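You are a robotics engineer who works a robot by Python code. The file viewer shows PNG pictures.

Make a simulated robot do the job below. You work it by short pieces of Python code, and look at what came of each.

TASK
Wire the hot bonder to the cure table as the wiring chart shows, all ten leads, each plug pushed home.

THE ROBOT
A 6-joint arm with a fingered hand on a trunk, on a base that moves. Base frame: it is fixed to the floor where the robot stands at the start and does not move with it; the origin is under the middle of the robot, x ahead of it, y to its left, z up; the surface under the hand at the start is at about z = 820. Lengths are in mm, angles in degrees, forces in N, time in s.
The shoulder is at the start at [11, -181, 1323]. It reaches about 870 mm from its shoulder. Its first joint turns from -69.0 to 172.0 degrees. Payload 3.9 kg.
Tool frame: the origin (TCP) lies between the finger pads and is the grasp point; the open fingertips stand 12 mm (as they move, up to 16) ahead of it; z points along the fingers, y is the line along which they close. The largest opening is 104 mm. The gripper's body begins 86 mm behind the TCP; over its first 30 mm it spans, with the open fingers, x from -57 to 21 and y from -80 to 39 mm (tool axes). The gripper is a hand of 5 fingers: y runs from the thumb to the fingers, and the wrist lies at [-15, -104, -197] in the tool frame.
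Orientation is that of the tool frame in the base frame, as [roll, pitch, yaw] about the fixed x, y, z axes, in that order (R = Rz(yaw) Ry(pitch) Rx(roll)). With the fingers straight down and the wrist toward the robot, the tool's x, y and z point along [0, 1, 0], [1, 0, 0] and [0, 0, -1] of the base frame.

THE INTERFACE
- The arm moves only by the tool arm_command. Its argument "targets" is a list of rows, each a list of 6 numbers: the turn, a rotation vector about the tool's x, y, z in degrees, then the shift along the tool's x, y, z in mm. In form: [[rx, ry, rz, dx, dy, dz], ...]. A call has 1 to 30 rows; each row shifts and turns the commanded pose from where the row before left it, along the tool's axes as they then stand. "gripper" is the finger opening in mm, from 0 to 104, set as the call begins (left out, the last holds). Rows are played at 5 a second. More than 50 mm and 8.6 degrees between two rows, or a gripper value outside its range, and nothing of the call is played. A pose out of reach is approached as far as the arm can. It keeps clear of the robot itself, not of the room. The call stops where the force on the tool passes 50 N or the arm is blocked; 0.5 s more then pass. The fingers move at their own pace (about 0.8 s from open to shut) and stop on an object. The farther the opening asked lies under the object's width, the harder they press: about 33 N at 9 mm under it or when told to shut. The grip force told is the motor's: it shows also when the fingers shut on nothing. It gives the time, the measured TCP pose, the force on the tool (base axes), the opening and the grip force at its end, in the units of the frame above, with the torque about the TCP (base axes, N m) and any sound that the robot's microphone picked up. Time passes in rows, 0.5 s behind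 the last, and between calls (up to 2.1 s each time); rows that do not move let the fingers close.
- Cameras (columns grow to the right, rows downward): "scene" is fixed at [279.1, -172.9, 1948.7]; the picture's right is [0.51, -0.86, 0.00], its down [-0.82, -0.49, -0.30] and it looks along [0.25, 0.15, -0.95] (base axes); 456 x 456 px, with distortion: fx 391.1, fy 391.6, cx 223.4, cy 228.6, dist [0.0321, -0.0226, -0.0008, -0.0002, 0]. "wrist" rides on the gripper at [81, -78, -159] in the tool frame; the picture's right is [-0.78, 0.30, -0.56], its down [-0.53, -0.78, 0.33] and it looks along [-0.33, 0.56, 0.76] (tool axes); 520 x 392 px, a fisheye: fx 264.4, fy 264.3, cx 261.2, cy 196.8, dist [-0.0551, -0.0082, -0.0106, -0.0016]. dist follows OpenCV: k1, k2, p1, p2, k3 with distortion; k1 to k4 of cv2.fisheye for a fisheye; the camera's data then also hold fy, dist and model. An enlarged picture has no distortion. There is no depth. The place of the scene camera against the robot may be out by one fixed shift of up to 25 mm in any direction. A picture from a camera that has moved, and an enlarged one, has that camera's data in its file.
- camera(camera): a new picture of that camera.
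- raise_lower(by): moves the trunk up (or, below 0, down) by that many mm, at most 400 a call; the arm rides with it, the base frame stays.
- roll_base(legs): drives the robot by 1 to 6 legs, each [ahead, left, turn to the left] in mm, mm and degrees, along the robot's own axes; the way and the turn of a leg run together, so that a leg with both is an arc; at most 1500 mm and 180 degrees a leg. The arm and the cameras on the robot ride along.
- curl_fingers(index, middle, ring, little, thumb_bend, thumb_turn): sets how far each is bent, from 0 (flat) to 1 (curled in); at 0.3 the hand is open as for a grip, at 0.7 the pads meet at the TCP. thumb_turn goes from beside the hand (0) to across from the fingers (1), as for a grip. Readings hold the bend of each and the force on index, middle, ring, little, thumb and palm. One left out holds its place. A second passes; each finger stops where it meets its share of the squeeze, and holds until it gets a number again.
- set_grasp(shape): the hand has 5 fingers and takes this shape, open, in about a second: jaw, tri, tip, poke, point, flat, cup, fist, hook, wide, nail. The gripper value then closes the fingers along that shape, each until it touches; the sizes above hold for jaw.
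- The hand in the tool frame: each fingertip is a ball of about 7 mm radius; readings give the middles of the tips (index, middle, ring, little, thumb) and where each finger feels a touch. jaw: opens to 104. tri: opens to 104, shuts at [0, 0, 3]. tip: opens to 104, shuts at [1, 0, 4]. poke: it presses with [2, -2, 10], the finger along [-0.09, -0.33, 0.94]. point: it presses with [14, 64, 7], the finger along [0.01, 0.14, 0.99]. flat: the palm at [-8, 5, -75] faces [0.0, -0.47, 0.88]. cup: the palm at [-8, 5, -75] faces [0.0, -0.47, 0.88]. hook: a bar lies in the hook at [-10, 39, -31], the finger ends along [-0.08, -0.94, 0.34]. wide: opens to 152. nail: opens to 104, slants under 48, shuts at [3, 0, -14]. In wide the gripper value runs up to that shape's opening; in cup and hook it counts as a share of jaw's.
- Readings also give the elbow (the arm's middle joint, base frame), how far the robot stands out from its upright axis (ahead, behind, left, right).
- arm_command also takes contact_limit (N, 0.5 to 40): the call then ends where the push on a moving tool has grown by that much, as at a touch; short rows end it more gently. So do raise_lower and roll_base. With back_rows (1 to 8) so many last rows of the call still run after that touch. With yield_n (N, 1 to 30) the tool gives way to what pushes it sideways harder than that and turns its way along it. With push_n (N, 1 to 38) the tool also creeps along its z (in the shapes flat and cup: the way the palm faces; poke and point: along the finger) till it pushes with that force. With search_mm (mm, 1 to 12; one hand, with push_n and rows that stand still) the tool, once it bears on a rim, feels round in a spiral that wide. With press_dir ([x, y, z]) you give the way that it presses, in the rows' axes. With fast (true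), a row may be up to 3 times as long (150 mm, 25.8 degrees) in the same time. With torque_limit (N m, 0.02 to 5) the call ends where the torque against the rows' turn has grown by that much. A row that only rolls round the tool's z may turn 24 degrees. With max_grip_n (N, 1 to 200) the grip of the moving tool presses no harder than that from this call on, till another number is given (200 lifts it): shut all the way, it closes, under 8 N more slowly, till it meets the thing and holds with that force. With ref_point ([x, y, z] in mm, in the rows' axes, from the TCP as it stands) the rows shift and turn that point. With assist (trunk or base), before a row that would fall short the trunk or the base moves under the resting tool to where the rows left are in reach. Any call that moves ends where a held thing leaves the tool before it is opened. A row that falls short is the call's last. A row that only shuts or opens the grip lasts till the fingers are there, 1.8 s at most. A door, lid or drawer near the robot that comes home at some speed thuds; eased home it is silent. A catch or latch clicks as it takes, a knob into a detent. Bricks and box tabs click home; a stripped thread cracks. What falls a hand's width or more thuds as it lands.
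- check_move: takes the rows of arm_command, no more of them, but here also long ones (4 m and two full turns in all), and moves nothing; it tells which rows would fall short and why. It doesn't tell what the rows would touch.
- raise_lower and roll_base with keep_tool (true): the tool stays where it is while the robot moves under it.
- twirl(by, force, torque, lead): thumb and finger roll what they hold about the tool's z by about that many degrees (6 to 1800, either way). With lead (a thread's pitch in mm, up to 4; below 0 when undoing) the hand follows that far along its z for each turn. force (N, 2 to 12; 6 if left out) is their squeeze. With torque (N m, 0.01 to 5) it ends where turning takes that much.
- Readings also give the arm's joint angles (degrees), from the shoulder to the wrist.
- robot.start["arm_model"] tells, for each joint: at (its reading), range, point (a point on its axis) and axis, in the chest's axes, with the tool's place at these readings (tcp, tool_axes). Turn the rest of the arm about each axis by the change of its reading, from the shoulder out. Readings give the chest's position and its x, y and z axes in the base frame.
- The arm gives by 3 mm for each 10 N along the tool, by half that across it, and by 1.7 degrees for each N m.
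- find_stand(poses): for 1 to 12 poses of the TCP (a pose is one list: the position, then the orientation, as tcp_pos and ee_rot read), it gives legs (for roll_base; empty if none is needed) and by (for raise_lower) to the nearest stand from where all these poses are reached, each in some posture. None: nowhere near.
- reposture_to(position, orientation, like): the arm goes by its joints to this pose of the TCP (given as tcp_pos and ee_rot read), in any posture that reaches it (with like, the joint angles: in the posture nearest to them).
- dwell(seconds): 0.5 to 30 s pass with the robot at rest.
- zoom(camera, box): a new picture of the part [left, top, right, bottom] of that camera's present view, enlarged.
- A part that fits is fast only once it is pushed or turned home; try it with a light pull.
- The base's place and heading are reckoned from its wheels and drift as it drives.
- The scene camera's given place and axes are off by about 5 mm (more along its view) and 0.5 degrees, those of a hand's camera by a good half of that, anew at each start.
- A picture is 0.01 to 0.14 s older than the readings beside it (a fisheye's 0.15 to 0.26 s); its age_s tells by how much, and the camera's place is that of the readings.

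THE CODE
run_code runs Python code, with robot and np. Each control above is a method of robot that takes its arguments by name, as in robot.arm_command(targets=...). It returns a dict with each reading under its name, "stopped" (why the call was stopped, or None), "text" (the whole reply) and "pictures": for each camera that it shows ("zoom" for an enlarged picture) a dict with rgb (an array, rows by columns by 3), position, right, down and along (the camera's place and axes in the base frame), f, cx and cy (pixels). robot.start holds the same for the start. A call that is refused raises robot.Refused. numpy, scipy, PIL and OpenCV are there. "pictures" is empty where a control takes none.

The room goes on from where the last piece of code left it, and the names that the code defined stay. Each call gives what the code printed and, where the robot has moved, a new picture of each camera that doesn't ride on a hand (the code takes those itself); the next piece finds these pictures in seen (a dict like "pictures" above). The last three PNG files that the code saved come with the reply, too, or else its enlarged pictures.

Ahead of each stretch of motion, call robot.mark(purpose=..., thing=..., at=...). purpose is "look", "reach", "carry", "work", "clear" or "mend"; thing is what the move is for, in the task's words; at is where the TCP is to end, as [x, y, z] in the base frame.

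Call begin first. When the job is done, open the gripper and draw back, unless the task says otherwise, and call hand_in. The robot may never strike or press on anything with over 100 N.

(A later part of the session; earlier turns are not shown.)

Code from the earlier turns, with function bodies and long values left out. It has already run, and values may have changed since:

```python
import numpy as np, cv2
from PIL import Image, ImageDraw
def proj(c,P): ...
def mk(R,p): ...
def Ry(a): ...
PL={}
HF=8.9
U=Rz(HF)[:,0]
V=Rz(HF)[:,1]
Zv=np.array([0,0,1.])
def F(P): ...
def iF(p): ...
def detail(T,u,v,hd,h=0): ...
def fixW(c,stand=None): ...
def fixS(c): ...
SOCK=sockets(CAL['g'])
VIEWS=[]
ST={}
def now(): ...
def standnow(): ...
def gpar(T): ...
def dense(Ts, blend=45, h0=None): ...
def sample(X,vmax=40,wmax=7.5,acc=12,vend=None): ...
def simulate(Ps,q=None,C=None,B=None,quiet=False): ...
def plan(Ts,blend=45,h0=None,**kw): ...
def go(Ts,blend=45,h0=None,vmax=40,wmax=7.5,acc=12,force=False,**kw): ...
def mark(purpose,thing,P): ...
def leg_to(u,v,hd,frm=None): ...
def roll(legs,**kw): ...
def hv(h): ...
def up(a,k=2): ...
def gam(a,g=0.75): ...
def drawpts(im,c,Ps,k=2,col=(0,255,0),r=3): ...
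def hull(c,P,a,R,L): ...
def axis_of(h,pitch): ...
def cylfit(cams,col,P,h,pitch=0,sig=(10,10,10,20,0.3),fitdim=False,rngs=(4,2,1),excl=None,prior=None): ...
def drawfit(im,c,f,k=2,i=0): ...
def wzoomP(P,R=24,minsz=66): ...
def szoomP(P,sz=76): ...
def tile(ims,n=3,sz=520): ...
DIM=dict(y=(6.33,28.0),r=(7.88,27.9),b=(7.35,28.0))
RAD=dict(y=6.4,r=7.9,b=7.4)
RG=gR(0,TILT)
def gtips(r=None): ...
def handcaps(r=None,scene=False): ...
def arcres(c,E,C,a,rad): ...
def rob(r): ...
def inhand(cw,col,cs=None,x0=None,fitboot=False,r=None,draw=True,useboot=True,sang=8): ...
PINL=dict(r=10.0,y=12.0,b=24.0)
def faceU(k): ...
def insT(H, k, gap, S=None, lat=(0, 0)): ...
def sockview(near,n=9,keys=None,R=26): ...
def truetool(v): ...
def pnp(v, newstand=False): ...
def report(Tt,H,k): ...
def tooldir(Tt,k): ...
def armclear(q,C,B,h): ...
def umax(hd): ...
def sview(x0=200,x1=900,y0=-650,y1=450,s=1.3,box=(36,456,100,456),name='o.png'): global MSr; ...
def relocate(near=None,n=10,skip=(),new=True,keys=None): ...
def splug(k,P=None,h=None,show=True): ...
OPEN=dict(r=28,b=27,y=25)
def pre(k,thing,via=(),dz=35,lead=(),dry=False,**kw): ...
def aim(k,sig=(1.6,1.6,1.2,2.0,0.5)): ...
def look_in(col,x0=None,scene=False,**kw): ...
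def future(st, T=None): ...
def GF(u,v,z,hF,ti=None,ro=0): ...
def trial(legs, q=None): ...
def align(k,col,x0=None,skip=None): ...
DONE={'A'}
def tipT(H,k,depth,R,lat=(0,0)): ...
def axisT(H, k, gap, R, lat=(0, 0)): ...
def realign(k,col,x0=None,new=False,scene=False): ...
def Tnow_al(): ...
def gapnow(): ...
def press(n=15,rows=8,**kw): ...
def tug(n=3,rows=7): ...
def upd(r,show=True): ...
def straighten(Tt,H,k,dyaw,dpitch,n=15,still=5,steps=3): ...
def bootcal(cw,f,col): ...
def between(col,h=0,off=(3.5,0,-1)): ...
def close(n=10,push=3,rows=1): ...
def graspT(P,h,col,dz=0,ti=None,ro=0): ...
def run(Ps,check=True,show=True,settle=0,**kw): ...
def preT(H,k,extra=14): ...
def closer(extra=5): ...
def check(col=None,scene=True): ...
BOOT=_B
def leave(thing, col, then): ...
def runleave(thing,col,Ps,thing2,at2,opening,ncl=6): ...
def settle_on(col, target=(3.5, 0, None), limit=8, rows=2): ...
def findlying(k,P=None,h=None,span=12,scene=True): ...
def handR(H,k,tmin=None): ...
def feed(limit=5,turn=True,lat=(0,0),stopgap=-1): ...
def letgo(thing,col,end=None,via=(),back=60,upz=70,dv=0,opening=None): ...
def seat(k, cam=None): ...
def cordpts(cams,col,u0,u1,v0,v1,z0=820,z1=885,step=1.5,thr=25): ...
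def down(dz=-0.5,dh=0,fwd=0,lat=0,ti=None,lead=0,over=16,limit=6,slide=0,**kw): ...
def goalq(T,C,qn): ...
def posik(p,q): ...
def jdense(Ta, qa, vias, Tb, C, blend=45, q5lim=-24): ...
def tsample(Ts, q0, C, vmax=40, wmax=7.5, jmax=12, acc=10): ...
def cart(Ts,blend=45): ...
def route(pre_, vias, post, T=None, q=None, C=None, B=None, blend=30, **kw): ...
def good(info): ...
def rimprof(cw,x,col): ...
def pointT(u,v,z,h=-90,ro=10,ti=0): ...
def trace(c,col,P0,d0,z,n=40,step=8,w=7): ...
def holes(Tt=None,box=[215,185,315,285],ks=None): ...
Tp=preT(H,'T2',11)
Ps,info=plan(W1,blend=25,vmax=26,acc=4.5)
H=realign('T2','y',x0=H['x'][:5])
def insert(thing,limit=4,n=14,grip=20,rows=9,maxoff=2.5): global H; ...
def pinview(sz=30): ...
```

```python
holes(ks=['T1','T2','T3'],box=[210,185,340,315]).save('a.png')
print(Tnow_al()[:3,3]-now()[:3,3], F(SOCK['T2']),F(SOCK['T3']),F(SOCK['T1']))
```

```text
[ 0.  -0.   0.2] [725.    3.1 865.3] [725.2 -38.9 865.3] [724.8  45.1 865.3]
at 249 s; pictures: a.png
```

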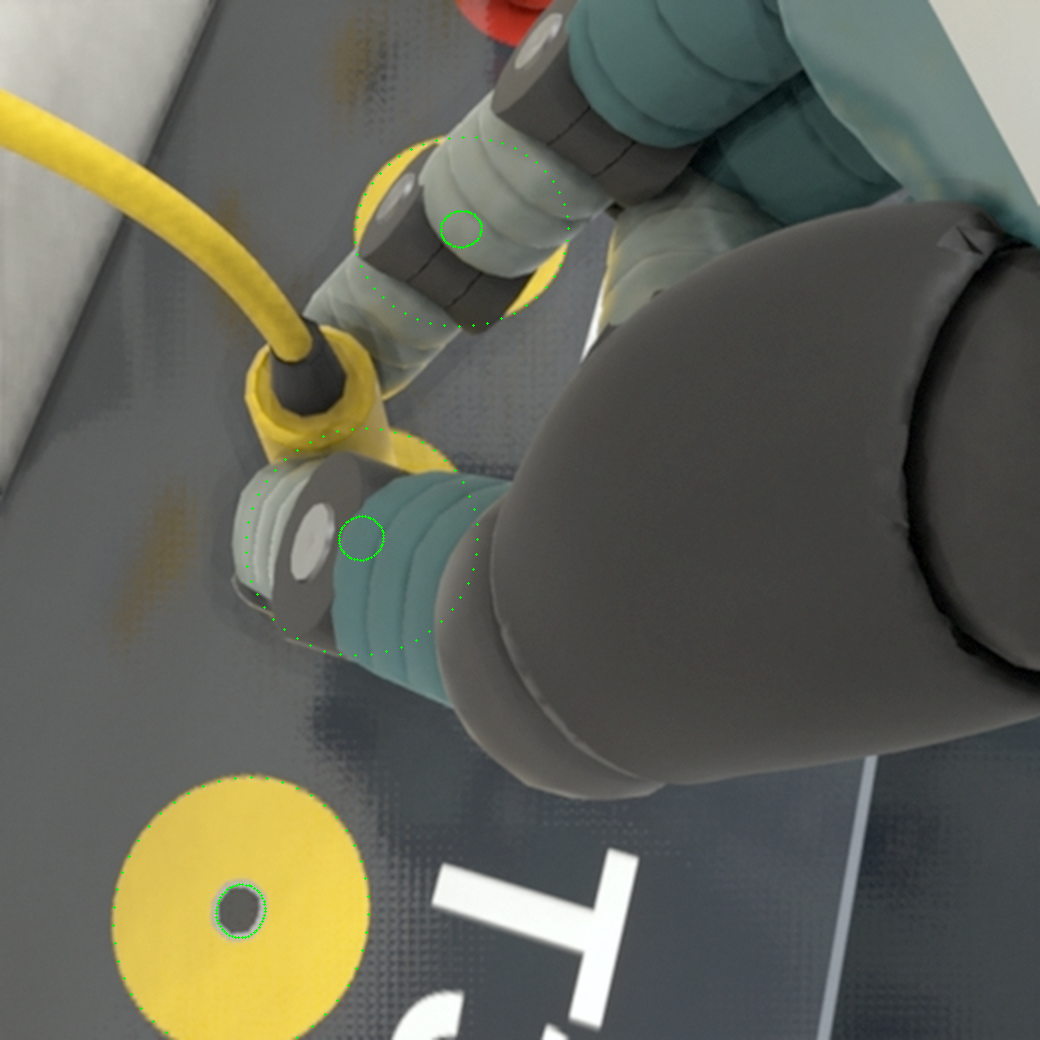

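```python
def setH(H,h=None,pitch=None):
    H=dict(H); rear=H['P']-H['a']*H['L']/2; H['h']=H['h'] if h is None else h; H['pitch']=H['pitch'] if pitch is None else pitch
    a=axis_of(H['h'],H['pitch']); H['a']=a; H['P']=rear+a*H['L']/2; H['front']=rear+a*H['L']; x=H['x'].copy(); x[:3]=H['P']; x[3]=H['h']; x[4]=H['pitch']; H['x']=x
    k,_,Tt,r0=ST['al']; ST['al']=(k,H,Tt,r0); report(Tnow_al(),H,k); return H
H=setH(H,h=4.8); pinview().save('a.png')
```

```text
T2 shoulder [-15.76, 0.52, -1.14] tip [-3.76, 0.51, -1.31] yaw -0.1 pitch -0.8
at 249 s; pictures: a.png
```

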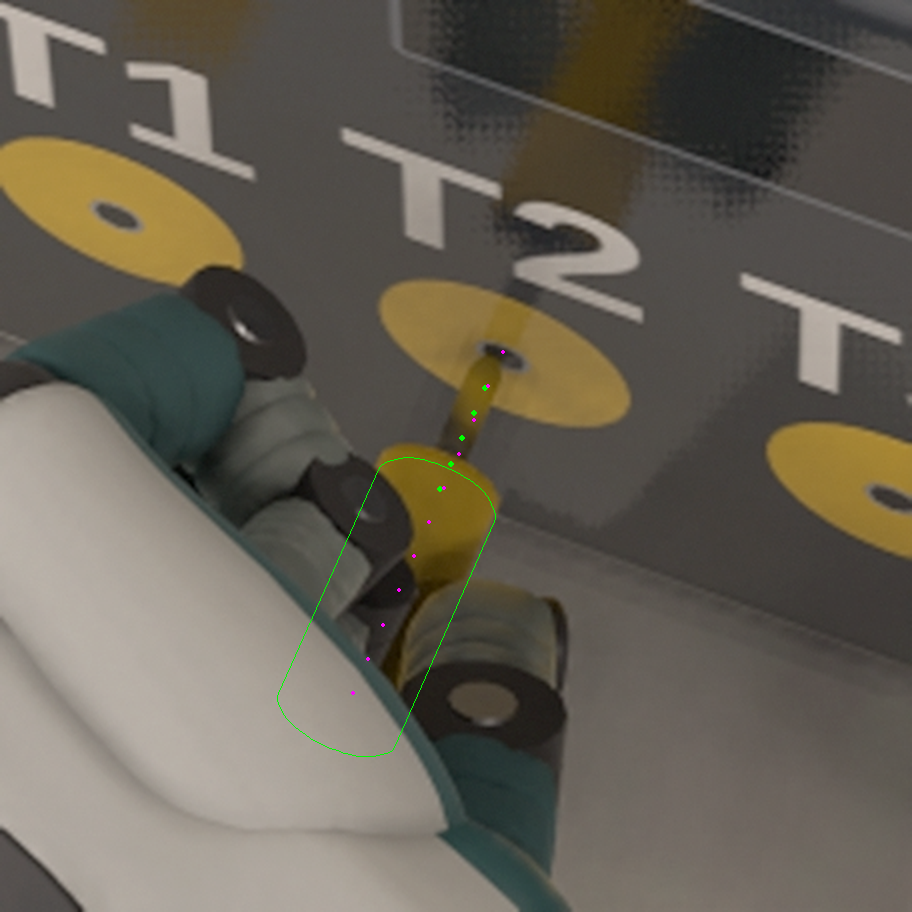

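```python
g=feed(limit=4)
if g<10: 
    im=pinview()
    if g<9: press(14,9,max_grip_n=20)
else: im=pinview()
tile([im,pinview()],2,750).save('a.png')
```

```text
t=250.9 stop=stopped in row 6: the force on the tool changed by as much as was asked; th tcpF=[697.2, 3.4, 869.4] g=[-4, 51, 0] f=[1.2, 0.3, 0.2] w=0.0 gf=8.0 ff=[9.7, 9.6] 
gap by the hand 8.6  pinch off axis -0.3 -0.4
t=252.9 stop=None tcpF=[705.4, 5.1, 869.3] g=[-3, 51, 0] f=[-9.9, 1.3, -0.1] w=0.3 gf=19.9 ff=[23.7, 22.6] [('mean force', [-8.5, 0.7, 0.8]), ('heard', 'snap')]
gap by the hand 0.4  pinch off axis 1.3 -0.5
at 253 s; pictures: scene, a.png
```

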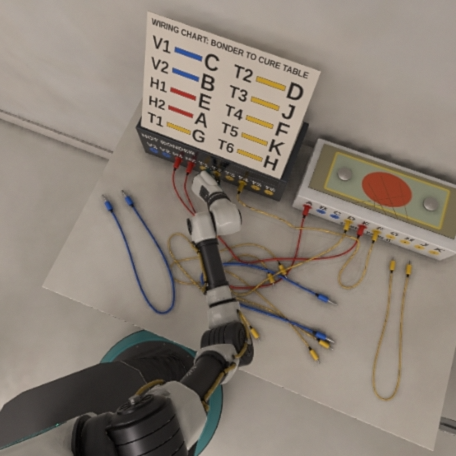

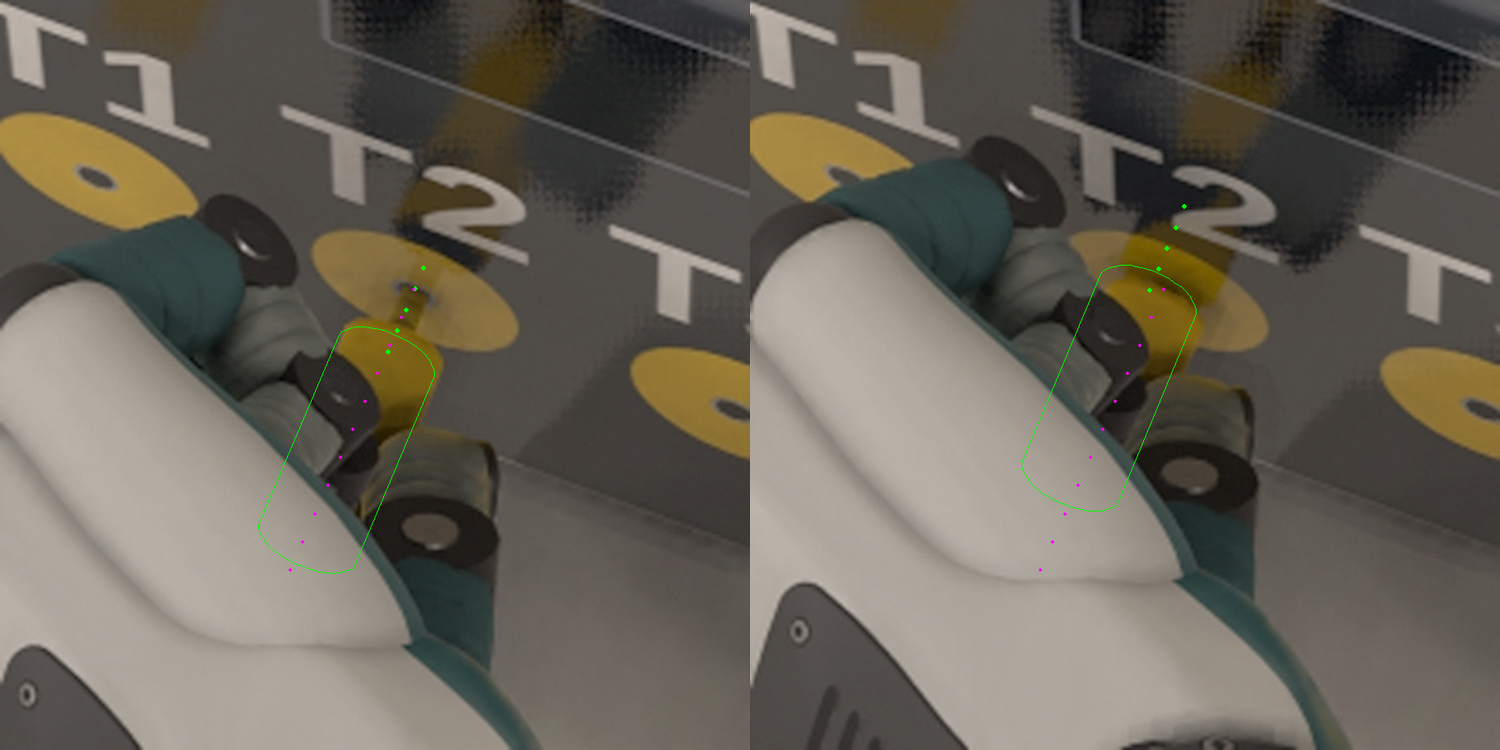

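```python
def tugy(n=3,rows=6,grip=14):
    k=ST['al'][0]; r=upd(robot.arm_command(targets=[[0]*6]*rows,push_n=n,press_dir=[-x for x in tooldir(Tnow_al(),k)],max_grip_n=grip)); gapnow(); return r
tugy()
ims=[up(gam(szoomP(SOCK[k_]-8*U,24)['rgb'])) for k_ in ('T2','T4','H1','H2','D','F')]; tile(ims,3,500).save('a.png')
ims=[splug('b1a'),splug('b1b')]; tile(ims,2,500).save('b.png')
```

```text
t=254.4 stop=None tcpF=[703.4, 3.8, 869.0] g=[-3, 52, 0] f=[4.8, 1.6, -1.3] w=0.2 gf=14.2 ff=[16.4, 15.2] [('mean force', [2.5, 1.4, -0.4])]
gap by the hand 2.4  pinch off axis 0.1 -0.8
b1a F [553.4 224.2 827.6] hF 56.2 inl 60 106 moved 0.3
b1b F [515.7 274.6 827.6] hF 52.2 inl 103 107 moved 0.1
at 254 s; pictures: scene, a.png, b.png
```

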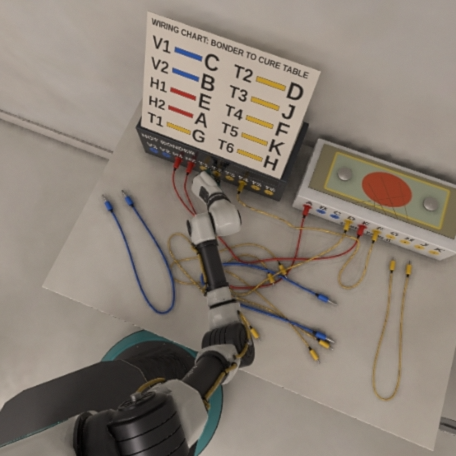

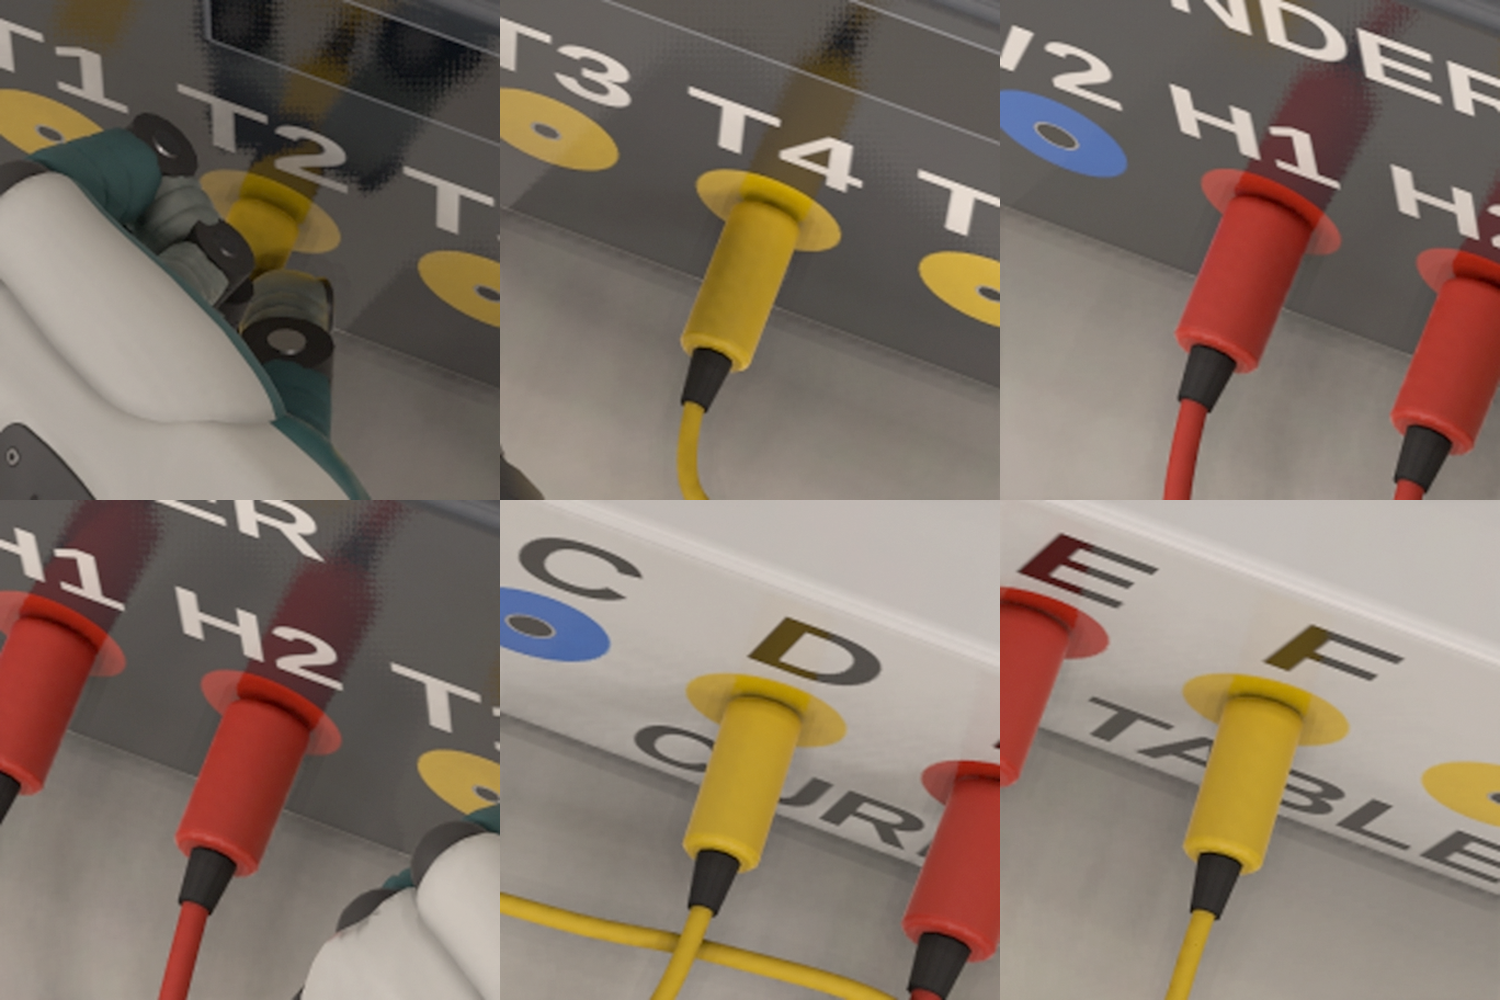

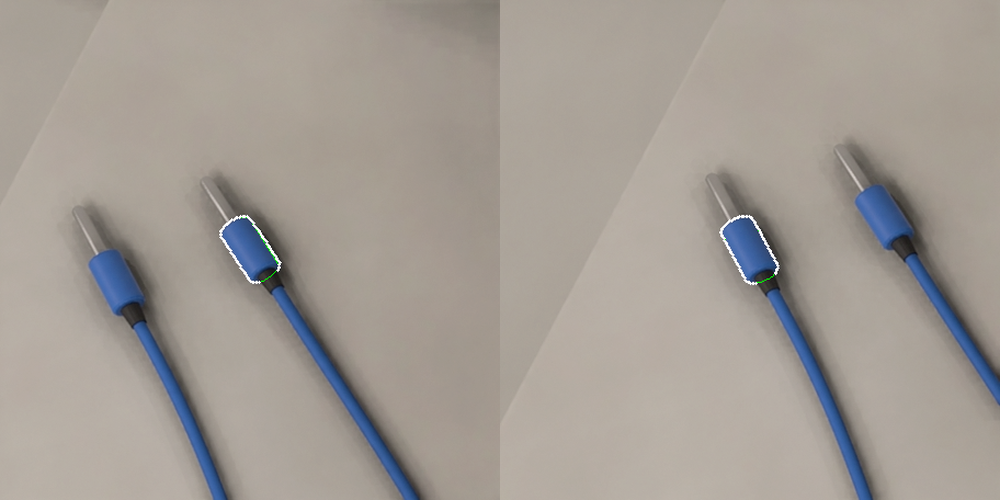

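```python
DONE.add('T2'); T=now(); P,h=PL['b1a']; Th=graspT(P-4*hv(h),h,'b',38,47)
Ps=[T,T]+sample(dense([T,mk(T[:3,:3],T[:3,3]-12*U+22*Zv),GF(655,30,915,5,48),mk(Th[:3,:3],Th[:3,3]+40*Zv-20*V+10*U),Th],blend=30),vmax=40,acc=8); info=simulate(Ps+[graspT(P,h,'b',0,48)])
assert good(info)
mark('clear','yellow plug in socket T2',Ps[6][:3,3])
print(len(Ps)); print(DIM,RAD,BOOT)
```

```text
sim n=18 err 0.0 dq 10 col 57 tb 78 bx 54 |q5| 30 jm [70, 38, 48, 94, 38, 33] end [28, 15, 62, 69, -71, -139]
17
{'y': (6.33, 28.0), 'r': (7.88, 27.9), 'b': (7.35, 28.0)} {'y': 6.4, 'r': 7.9, 'b': 7.4} {'r': [4.27, 10.0, 2.27], 'y': [np.float64(3.5221487291400546), np.float64(10.0), np.float64(1.3248507949531267)], 'b': [5.0, 10.0, 3.3]}
at 254 s; pictures: none, as the robot has not moved
```

```python
def clear(thing,opening,d=(-26,0,42)):
    T=now(); Tr=mk(T[:3,:3],T[:3,3]+d[0]*U+d[1]*V+d[2]*Zv)
    Ps=[T,T]+sample(dense([T,mk(T[:3,:3],T[:3,3]-10*U+20*Zv),Tr],blend=15),vmax=30,acc=9); info=simulate(Ps,quiet=True); assert good(info),info
    mark('clear',thing,Tr[:3,3]); return run(Ps,gripper=opening)
clear('yellow plug in socket T2',25,(-30,8,42))
mark('reach','plug of the first blue lead',graspT(P,h,'b',0,48)[:3,3])
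go([mk(Th[:3,:3],Th[:3,3]+42*Zv-30*V+12*U),Th],settle=2,gripper=28,blend=35)
c=wzoomP(P,R=36,minsz=80); cw=fixW(c); cS=fixS(szoomP(P))
f=cylfit([cw],'b',P,h,sig=(4,4,1.0,4,0.5),rngs=(4,2,1,1),fitdim=True); print(F(f['P']),f['h']-HF,f['R'],f['L'],f['n'],f['ne'])
im=up(gam(c['rgb']),2); drawfit(im,cw,f,2); im.save('a.png'); sview()
```

```text
t=257.3 stop=None tcpF=[672.1, 11.7, 912.4] g=[-3, 51, 0] f=[-0.2, -0.5, -0.4] w=25.5 gf=0.0 ff=[0.1, 0.1] 
sim n=13 err 0.0 dq 9 col 60 tb 119 bx 89 |q5| 36 jm [70, 39, 49, 92, 39, 41] end [26, 16, 71, 67, -74, -131]
t=260.4 stop=None tcpF=[549.4, 214.6, 867.7] g=[57, 47, 0] f=[-0.2, 0.3, -1.1] w=26.8 gf=0.1 ff=[0.1, 0.0] [('mean force', [0.1, -0.1, -0.5])]
[556.3 226.7 828.1] 56.16049019580809 8.031885876727761 27.96507013708811 104 105
at 260 s; pictures: scene, a.png, o.png
```

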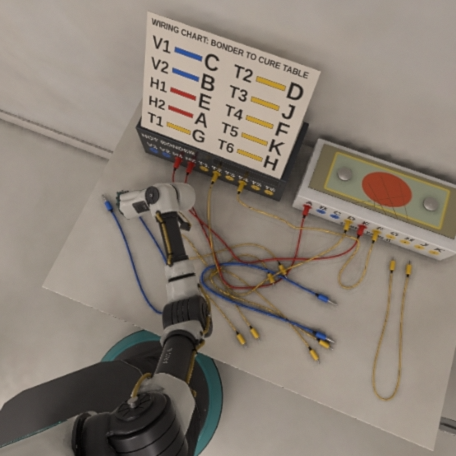

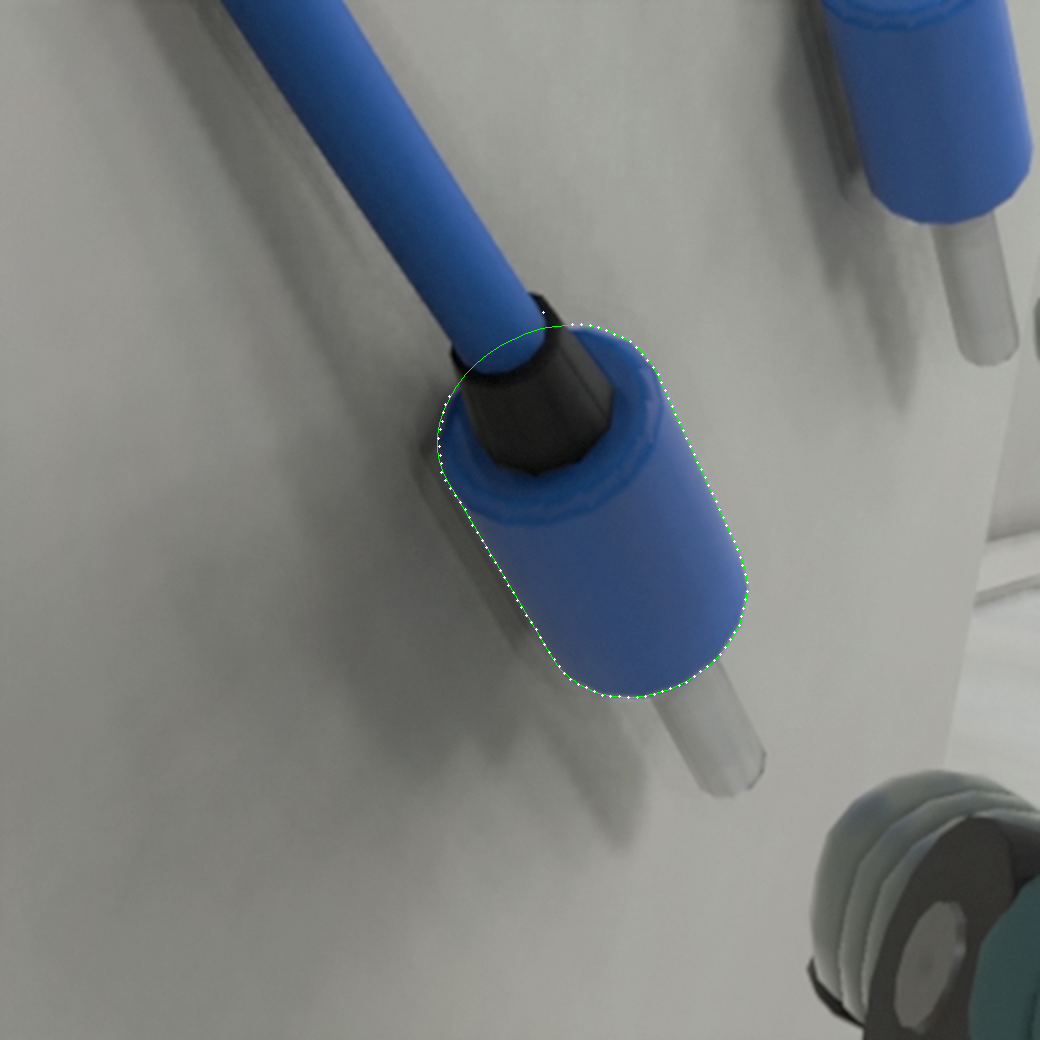

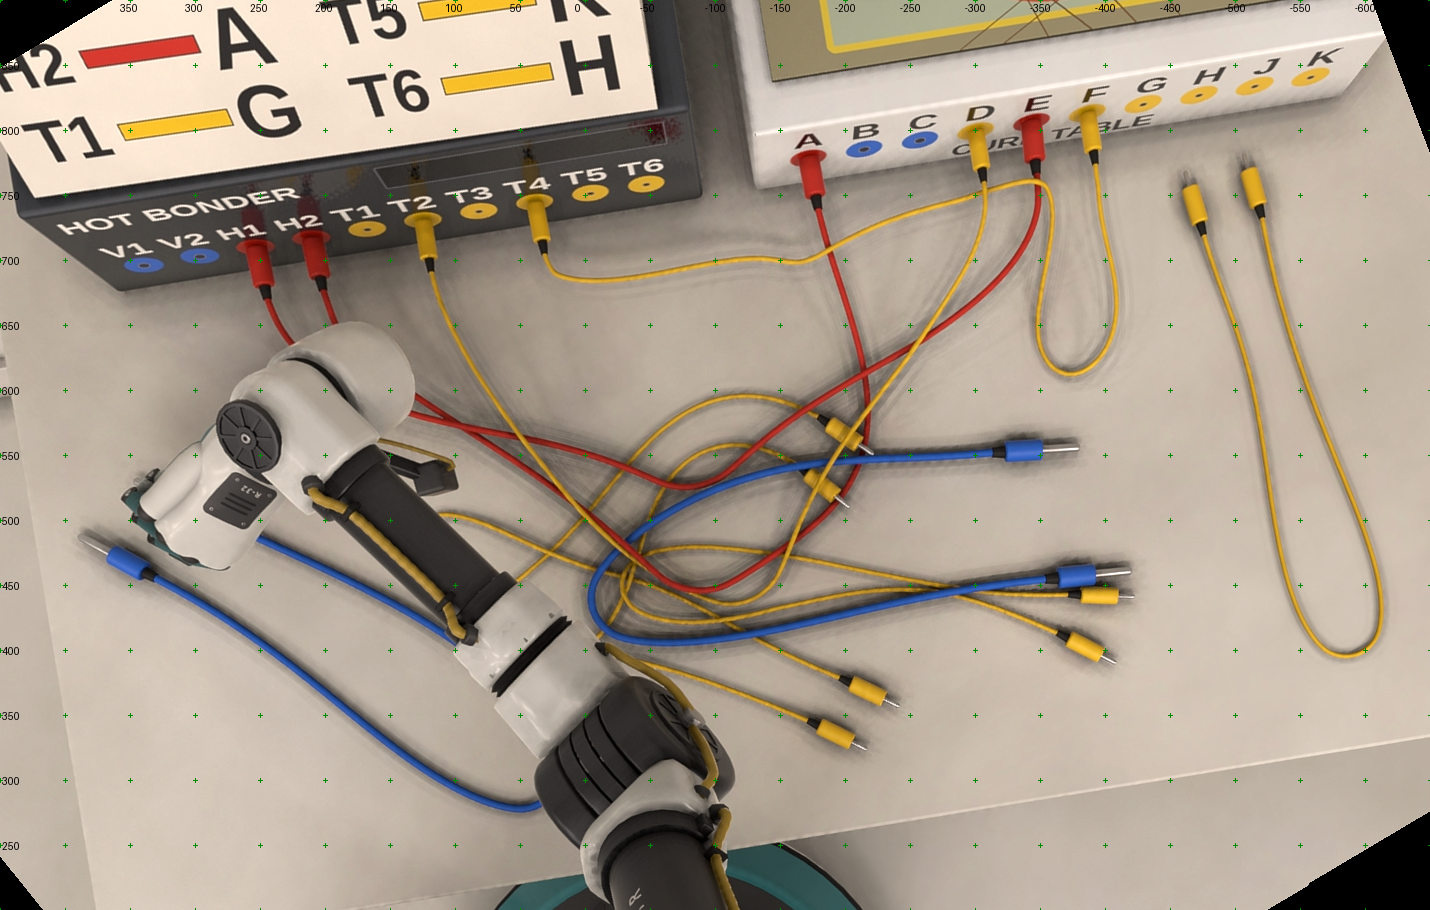

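```python
for k_,P_,h_ in (('b1b',)+PL['b1b'],('b2a',iF([487,-417,828]),-98+HF)):
    cS=fixS(szoomP(P_)); g=cylfit([cS],'b',np.r_[P_[:2],828.2],h_,sig=(5,5,0.1,5,0.3),rngs=(4,2,1),fitdim=True); print(k_,F(g['P']),g['h']-HF,g['R'],g['L'],g['n'],g['ne'])
DIM['b']=(7.95,27.9); RAD['b']=8.0
f=cylfit([cw],'b',f['P'],f['h'],sig=(4,4,2,4,0.5),rngs=(1,1)); print(F(f['P']),f['h']-HF,f['n'],f['ne'])
BOOT['b']=[4.8,10.0,2.8]; x=bootcal(cw,f,'b'); BOOT['b']=[float(t) for t in x]; x=bootcal(cw,f,'b'); BOOT['b']=[float(t) for t in x]
im=up(gam(c['rgb']),2); drawfit(im,cw,f,2); drawpts(im,cw,np.array([f['P']+f['a']*(14+s) for s in (0,8,16,20,22,24,26)]),2); im.save('a.png')
PL['b1a']=(np.r_[PL['b1a'][0][:2],828.2],PL['b1a'][1])
```

```text
b1b [515.6 274.4 828.2] 52.16797926905698 7.964899737578695 27.77343125510538 106 106
b2a [ 494.3 -419.   828.2] -96.33525429354538 7.693708649077735 26.436981790298606 96 109
[556.1 225.4 828.7] 56.23997893385836 104 105
boot [4.62, 10.0, 2.5] 0.11 0.12 21 21
boot [4.61, 10.0, 2.48] 0.11 0.12 21 21
at 260 s; pictures: a.png
```

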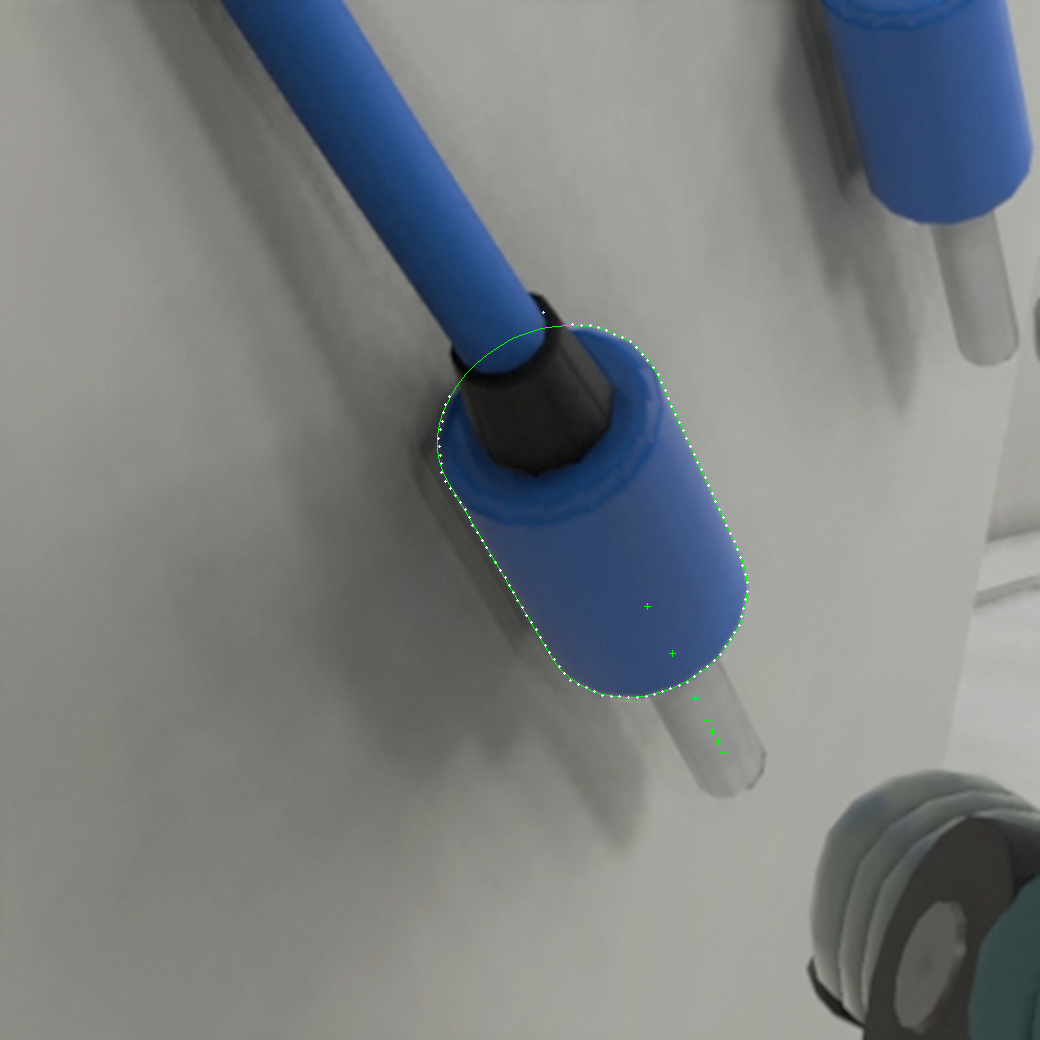

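```python
ims=[]
for P_,h_ in ((iF([494.3,-419,828.2]),-96.3+HF),(iF([515.6,274.4,828.2]),52.2+HF)):
    cS=fixS(szoomP(P_+18*hv(h_),30)); im=up(gam(cS['rgb']),2); drawpts(im,cS,np.array([P_+hv(h_)*(14+s) for s in (-28,0,20,24,28,32)]),2,r=6); ims.append(im)
tile(ims,2,750).save('a.png')
```

```text
at 260 s; pictures: a.png
```

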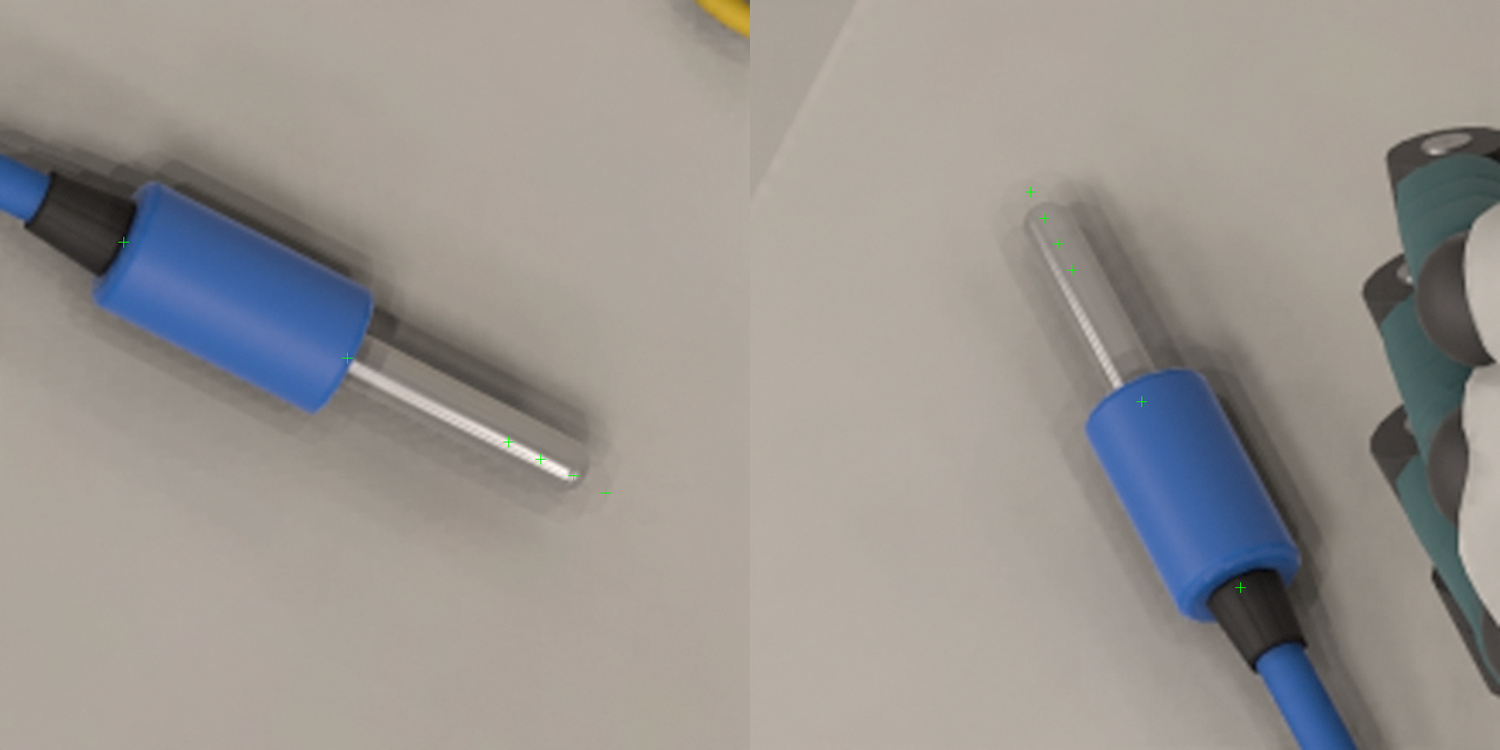

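```python
PINL['b']=29.5; OPEN['b']=28
def okay():
    g=ST['down']; gt=gtips(); d=Ry(-(47-ST['ti'])).T@(g['P']-(gt[0]+gt[4])/2); ok=bool(g['n']>50 and abs(d[1])<3.2 and d[2]>-2.2 and 0.5<d[0]<6.5); print('okay',ok,d.round(1)); return ok
im=aim('b1a',sig=(2.5,2.5,1.2,2,0.5))
im=down(ti=48,dz=-0.8,over=14)
if okay():
    close(14,0,2); H=look_in('b'); tile([im,H['im'][0]],2,750).save('a.png')
else: im.save('a.png')
```

```text
aim b1a dP [2.3, 0.9, 0.7] dh -0.2 pitch -0.3 inl 105 106
t=262.3 stop=None tcpF=[549.1, 222.4, 831.2] g=[56, 48, 0] f=[-0.2, -0.4, 2.5] w=27.1 gf=0.0 ff=[2.2, 0.5] 
plug from between the tips [3.7, -1.0, -1.4] h 0.1 inl 89 90 tips [[-3.7, 23.1, 0.4], [-3.7, -21.1, 2.4]] [[3.0, 23.3, 12.7], None, None, None, [3.1, -25.0, 11.7]]
ok True
okay True [ 3.7 -1.  -1.4]
t=263.2 stop=None tcpF=[549.2, 223.2, 830.8] g=[56, 48, 0] f=[-0.0, 1.8, 3.0] w=8.2 gf=12.6 ff=[5.0, 1.6] [('mean force', [-0.6, -0.0, 3.4])]
in hand: P [5.06, -0.24, -2.97] h -0.2+-0.4 pitch -1.8+-0.2 front [19.0, -0.3, -3.39] grip 15.8 mid [3.2, -0.9, -2.8] inl 101/113 (w71 s0 b21 c21) off [0.0, 0.0, 0.0]
at 263 s; pictures: scene, a.png
```

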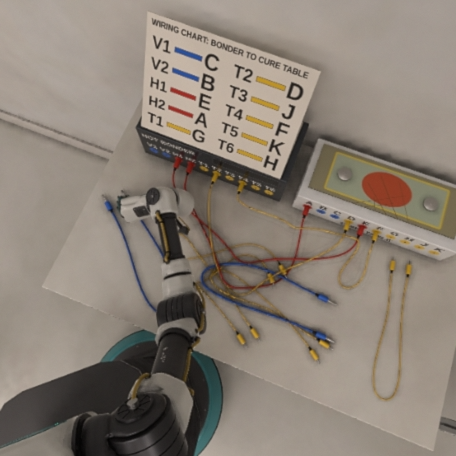

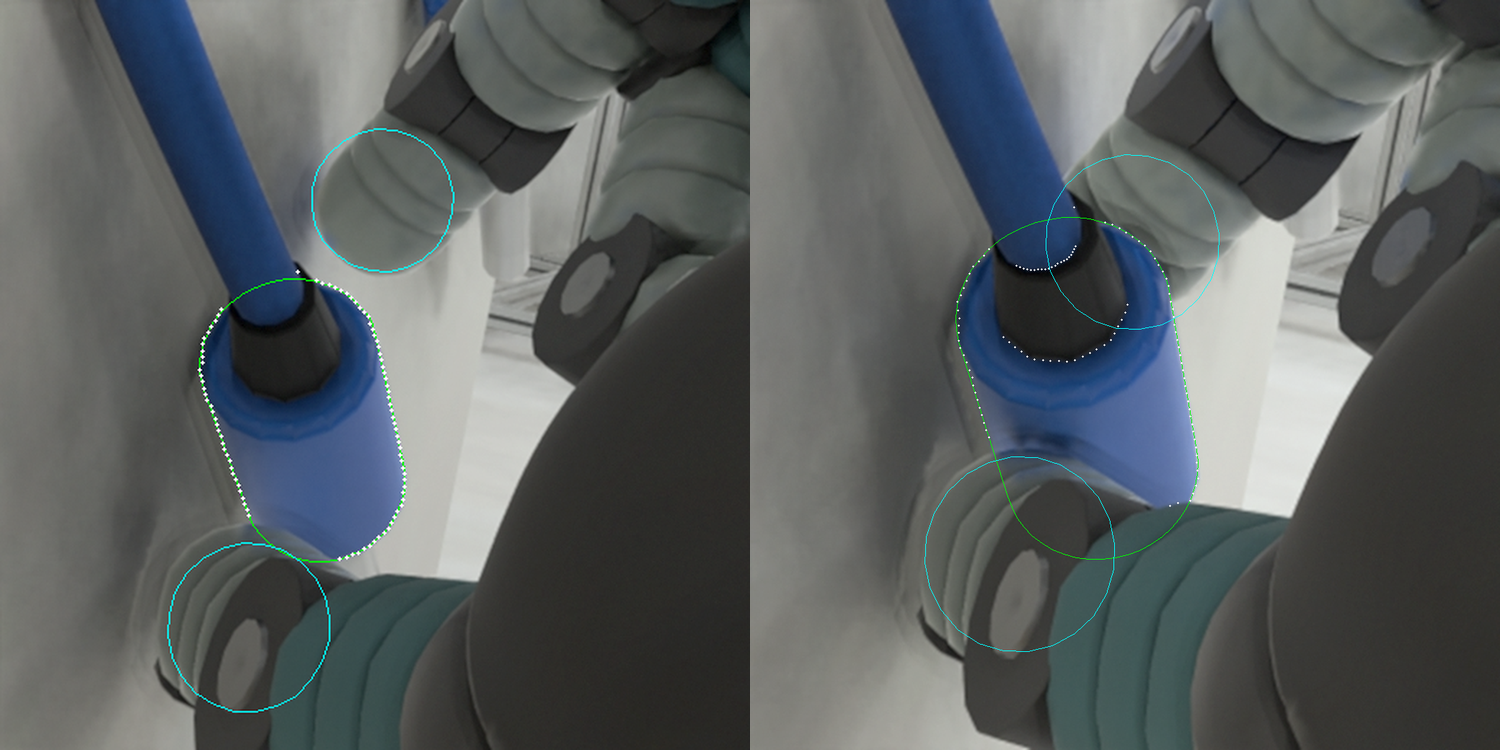

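```python
ST['roll']=-8; Tn=now(); Tp=preT(H,'C',9); print(F(Tp[:3,3]),gpar(Tp)-[HF,0,0])
st0=standnow()
for st in [st0,(-27,-14,36),(-27,-30,34),(-27,-50,34)]:
    print(np.round(st),'|',detail(mk(Tp[:3,:3],Tp[:3,3]+30*Zv),*st)[:42],'|',detail(Tp,*st)[:42],'|',detail(insT(H,'C',0),*st)[:42])
W1=[mk(Tn[:3,:3],Tn[:3,3]+14*Zv),GF(556,195,885,48,48),GF(600,60,910,22,47,-2),GF(640,-90,910,8,47,-6)]
Ps,info=plan(W1,blend=35,vmax=34,acc=5)
stC=(-27,-35,34); Tf,Cf,Bf=future(stC,Ps[-1]); print(F(Tf[:3,3]),gpar(Tf)-[HF,0,0])
Ps2=sample(dense([Tf,GF(664,-350,905,2,48,-8),mk(Tp[:3,:3],Tp[:3,3]+20*Zv),Tp],blend=25),vmax=28,acc=6); simulate(Ps2,info['q'],Cf,Bf);
```

```text
[ 669.2 -371.5  867.7] [ 1.5 48.7 -8. ]
[-28. -14.  42.] | m -50 q [-66, 92, 69, 68, 44, -38] col 251 | m 5 q [-23, 72, 49, 159, -40, -162] col 21 | m -50 q [20, 61, 11, 126, -65, -161] col 2
[-27 -14  36] | m 20 q [-18, 73, 59, 144, -36, -149] col 2 | m 23 q [-10, 66, 53, 134, -40, -149] col 2 | m -50 q [14, 59, 32, 124, -57, -151] col 1
[-27 -30  34] | m 22 q [-13, 70, 64, 131, -34, -140] col 2 | m 26 q [-7, 64, 58, 124, -38, -141] col 20 | m -50 q [21, 56, 29, 116, -57, -151] col 1
[-27 -50  34] | m 19 q [-14, 70, 69, 127, -31, -134] col 2 | m 23 q [-8, 63, 64, 120, -35, -136] col 20 | m 15 q [20, 55, 33, 115, -55, -149] col 19
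sim n=18 err 0.0 dq 7 col 52 tb 79 bx 108 |q5| 25 jm [48, 38, 42, 95, 44, 34] end [-18, 58, 100, 56, -25, -67]
[ 624.9 -198.7  910. ] [ 0.4 47.  -6. ]
sim n=12 err 0.0 dq 20 col 187 tb 127 bx 88 |q5| 16 jm [43, 73, 44, 35, 77, 32] end [-6, 64, 59, 123, -38, -140]
at 263 s; pictures: none, as the robot has not moved
```

```python
for st in [(-27,-35,34),(-27,-55,35),(-27,-70,36)]:
    print(np.round(st),'|',detail(mk(Tp[:3,:3],Tp[:3,3]+30*Zv),*st)[:42],'|',detail(Tp,*st)[:42],'|',detail(axisT(H,'C',-3,handR(H,'C')),*st)[:42])
W1=[mk(Tn[:3,:3],Tn[:3,3]+14*Zv),GF(556,195,885,48,48),GF(605,60,910,24,47,-2),GF(660,-70,910,10,47,-8)]
Ps,info=plan(W1,blend=35,vmax=34,acc=5)
stC=(-27,-60,35); Tf,Cf,Bf=future(stC,Ps[-1]); print(F(Tf[:3,3]),gpar(Tf)-[HF,0,0])
Ps2=sample(dense([Tf,GF(666,-345,905,3,48,-9),mk(Tp[:3,:3],Tp[:3,3]+20*Zv),Tp],blend=25),vmax=28,acc=6); simulate(Ps2,info['q'],Cf,Bf);
```

```text
[-27 -35  34] | m 21 q [-14, 70, 66, 130, -33, -138] col 2 | m 25 q [-7, 64, 60, 123, -37, -140] col 20 | m 22 q [16, 56, 40, 108, -50, -144] col 19
[-27 -55  35] | m 17 q [-18, 72, 70, 132, -29, -137] col 2 | m 21 q [-11, 65, 65, 124, -33, -137] col 2 | m 22 q [9, 57, 48, 109, -45, -139] col 190
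[-27 -70  36] | m 13 q [-21, 74, 72, 135, -25, -137] col 2 | m 17 q [-14, 66, 68, 125, -29, -135] col 2 | m 22 q [5, 58, 53, 110, -41, -135] col 191
sim n=18 err 0.0 dq 7 col 52 tb 79 bx 88 |q5| 35 jm [58, 38, 45, 95, 44, 34] end [-8, 52, 96, 59, -35, -77]
[ 649.8 -194.7  910. ] [ 3.4 47.  -8. ]
sim n=12 err 0.0 dq 15 col 172 tb 127 bx 88 |q5| 21 jm [46, 74, 48, 38, 80, 36] end [-10, 65, 65, 122, -32, -136]
at 263 s; pictures: none, as the robot has not moved
```

```python
stC=(-27,-45,34.5); mark('carry','blue plug to socket C',Tp[:3,3]); assert good(info)
run(Ps,max_grip_n=24,settle=1)
H=look_in('b',x0=H['x'][:5],sang=15)
if H['n']>60 and ST['r']['width']>3: roll([leg_to(*stC)]); relocate(skip=DONE); H=look_in('b',x0=H['x'][:5],sang=15)
sview(); H['im'][0].resize((600,600)).save('a.png')
```

```text
t=267.6 stop=None tcpF=[659.3, -70.4, 911.4] g=[10, 47, -8] f=[0.4, 0.3, -1.3] w=10.5 gf=10.9 ff=[9.9, 9.8] 
in hand: P [4.2, -0.47, -3.44] h -1.1+-0.4 pitch 1.3+-0.2 front [18.14, -0.73, -3.13] grip 17.1 mid [1.1, -0.5, -3.3] inl 99/105 (w63 s0 b21 c21) off [0.0, -0.0, -0.0]
t=269.3 stop=None tcpF=[647.5, -187.5, 911.4] g=[3, 47, -8] f=[-0.4, -0.1, -0.4] w=10.9 gf=11.2 ff=[10.0, 9.9] 
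stand [-25.8 -44.8  34.2]
pnp e [0.49, 0.16, -0.2, -0.01, 0.02, -0.01] drift change [1.14, -7.56, 0.38] worst 1.7 n 4
T6:(0.6,-0.1) r13.6 n46; B:(-0.0,-0.7) r13.5 n90; T3:(-0.2,-0.7) r13.6 n85; T1:(0.3,-0.8) r13.7 n69; 
pnp e [0.49, 0.15, -0.19, -0.01, 0.03, -0.01] drift change [0.02, -0.22, 0.01] worst 1.8 n 4
in hand: P [3.78, -0.52, -3.92] h -4.2+-0.5 pitch 1.3+-0.3 front [17.69, -1.54, -3.61] grip 16.9 mid [0.8, -0.6, -3.7] inl 93/104 (w62 s0 b21 c21) off [0.0, 0.0, -0.0]
at 270 s; pictures: scene, o.png, a.png
```

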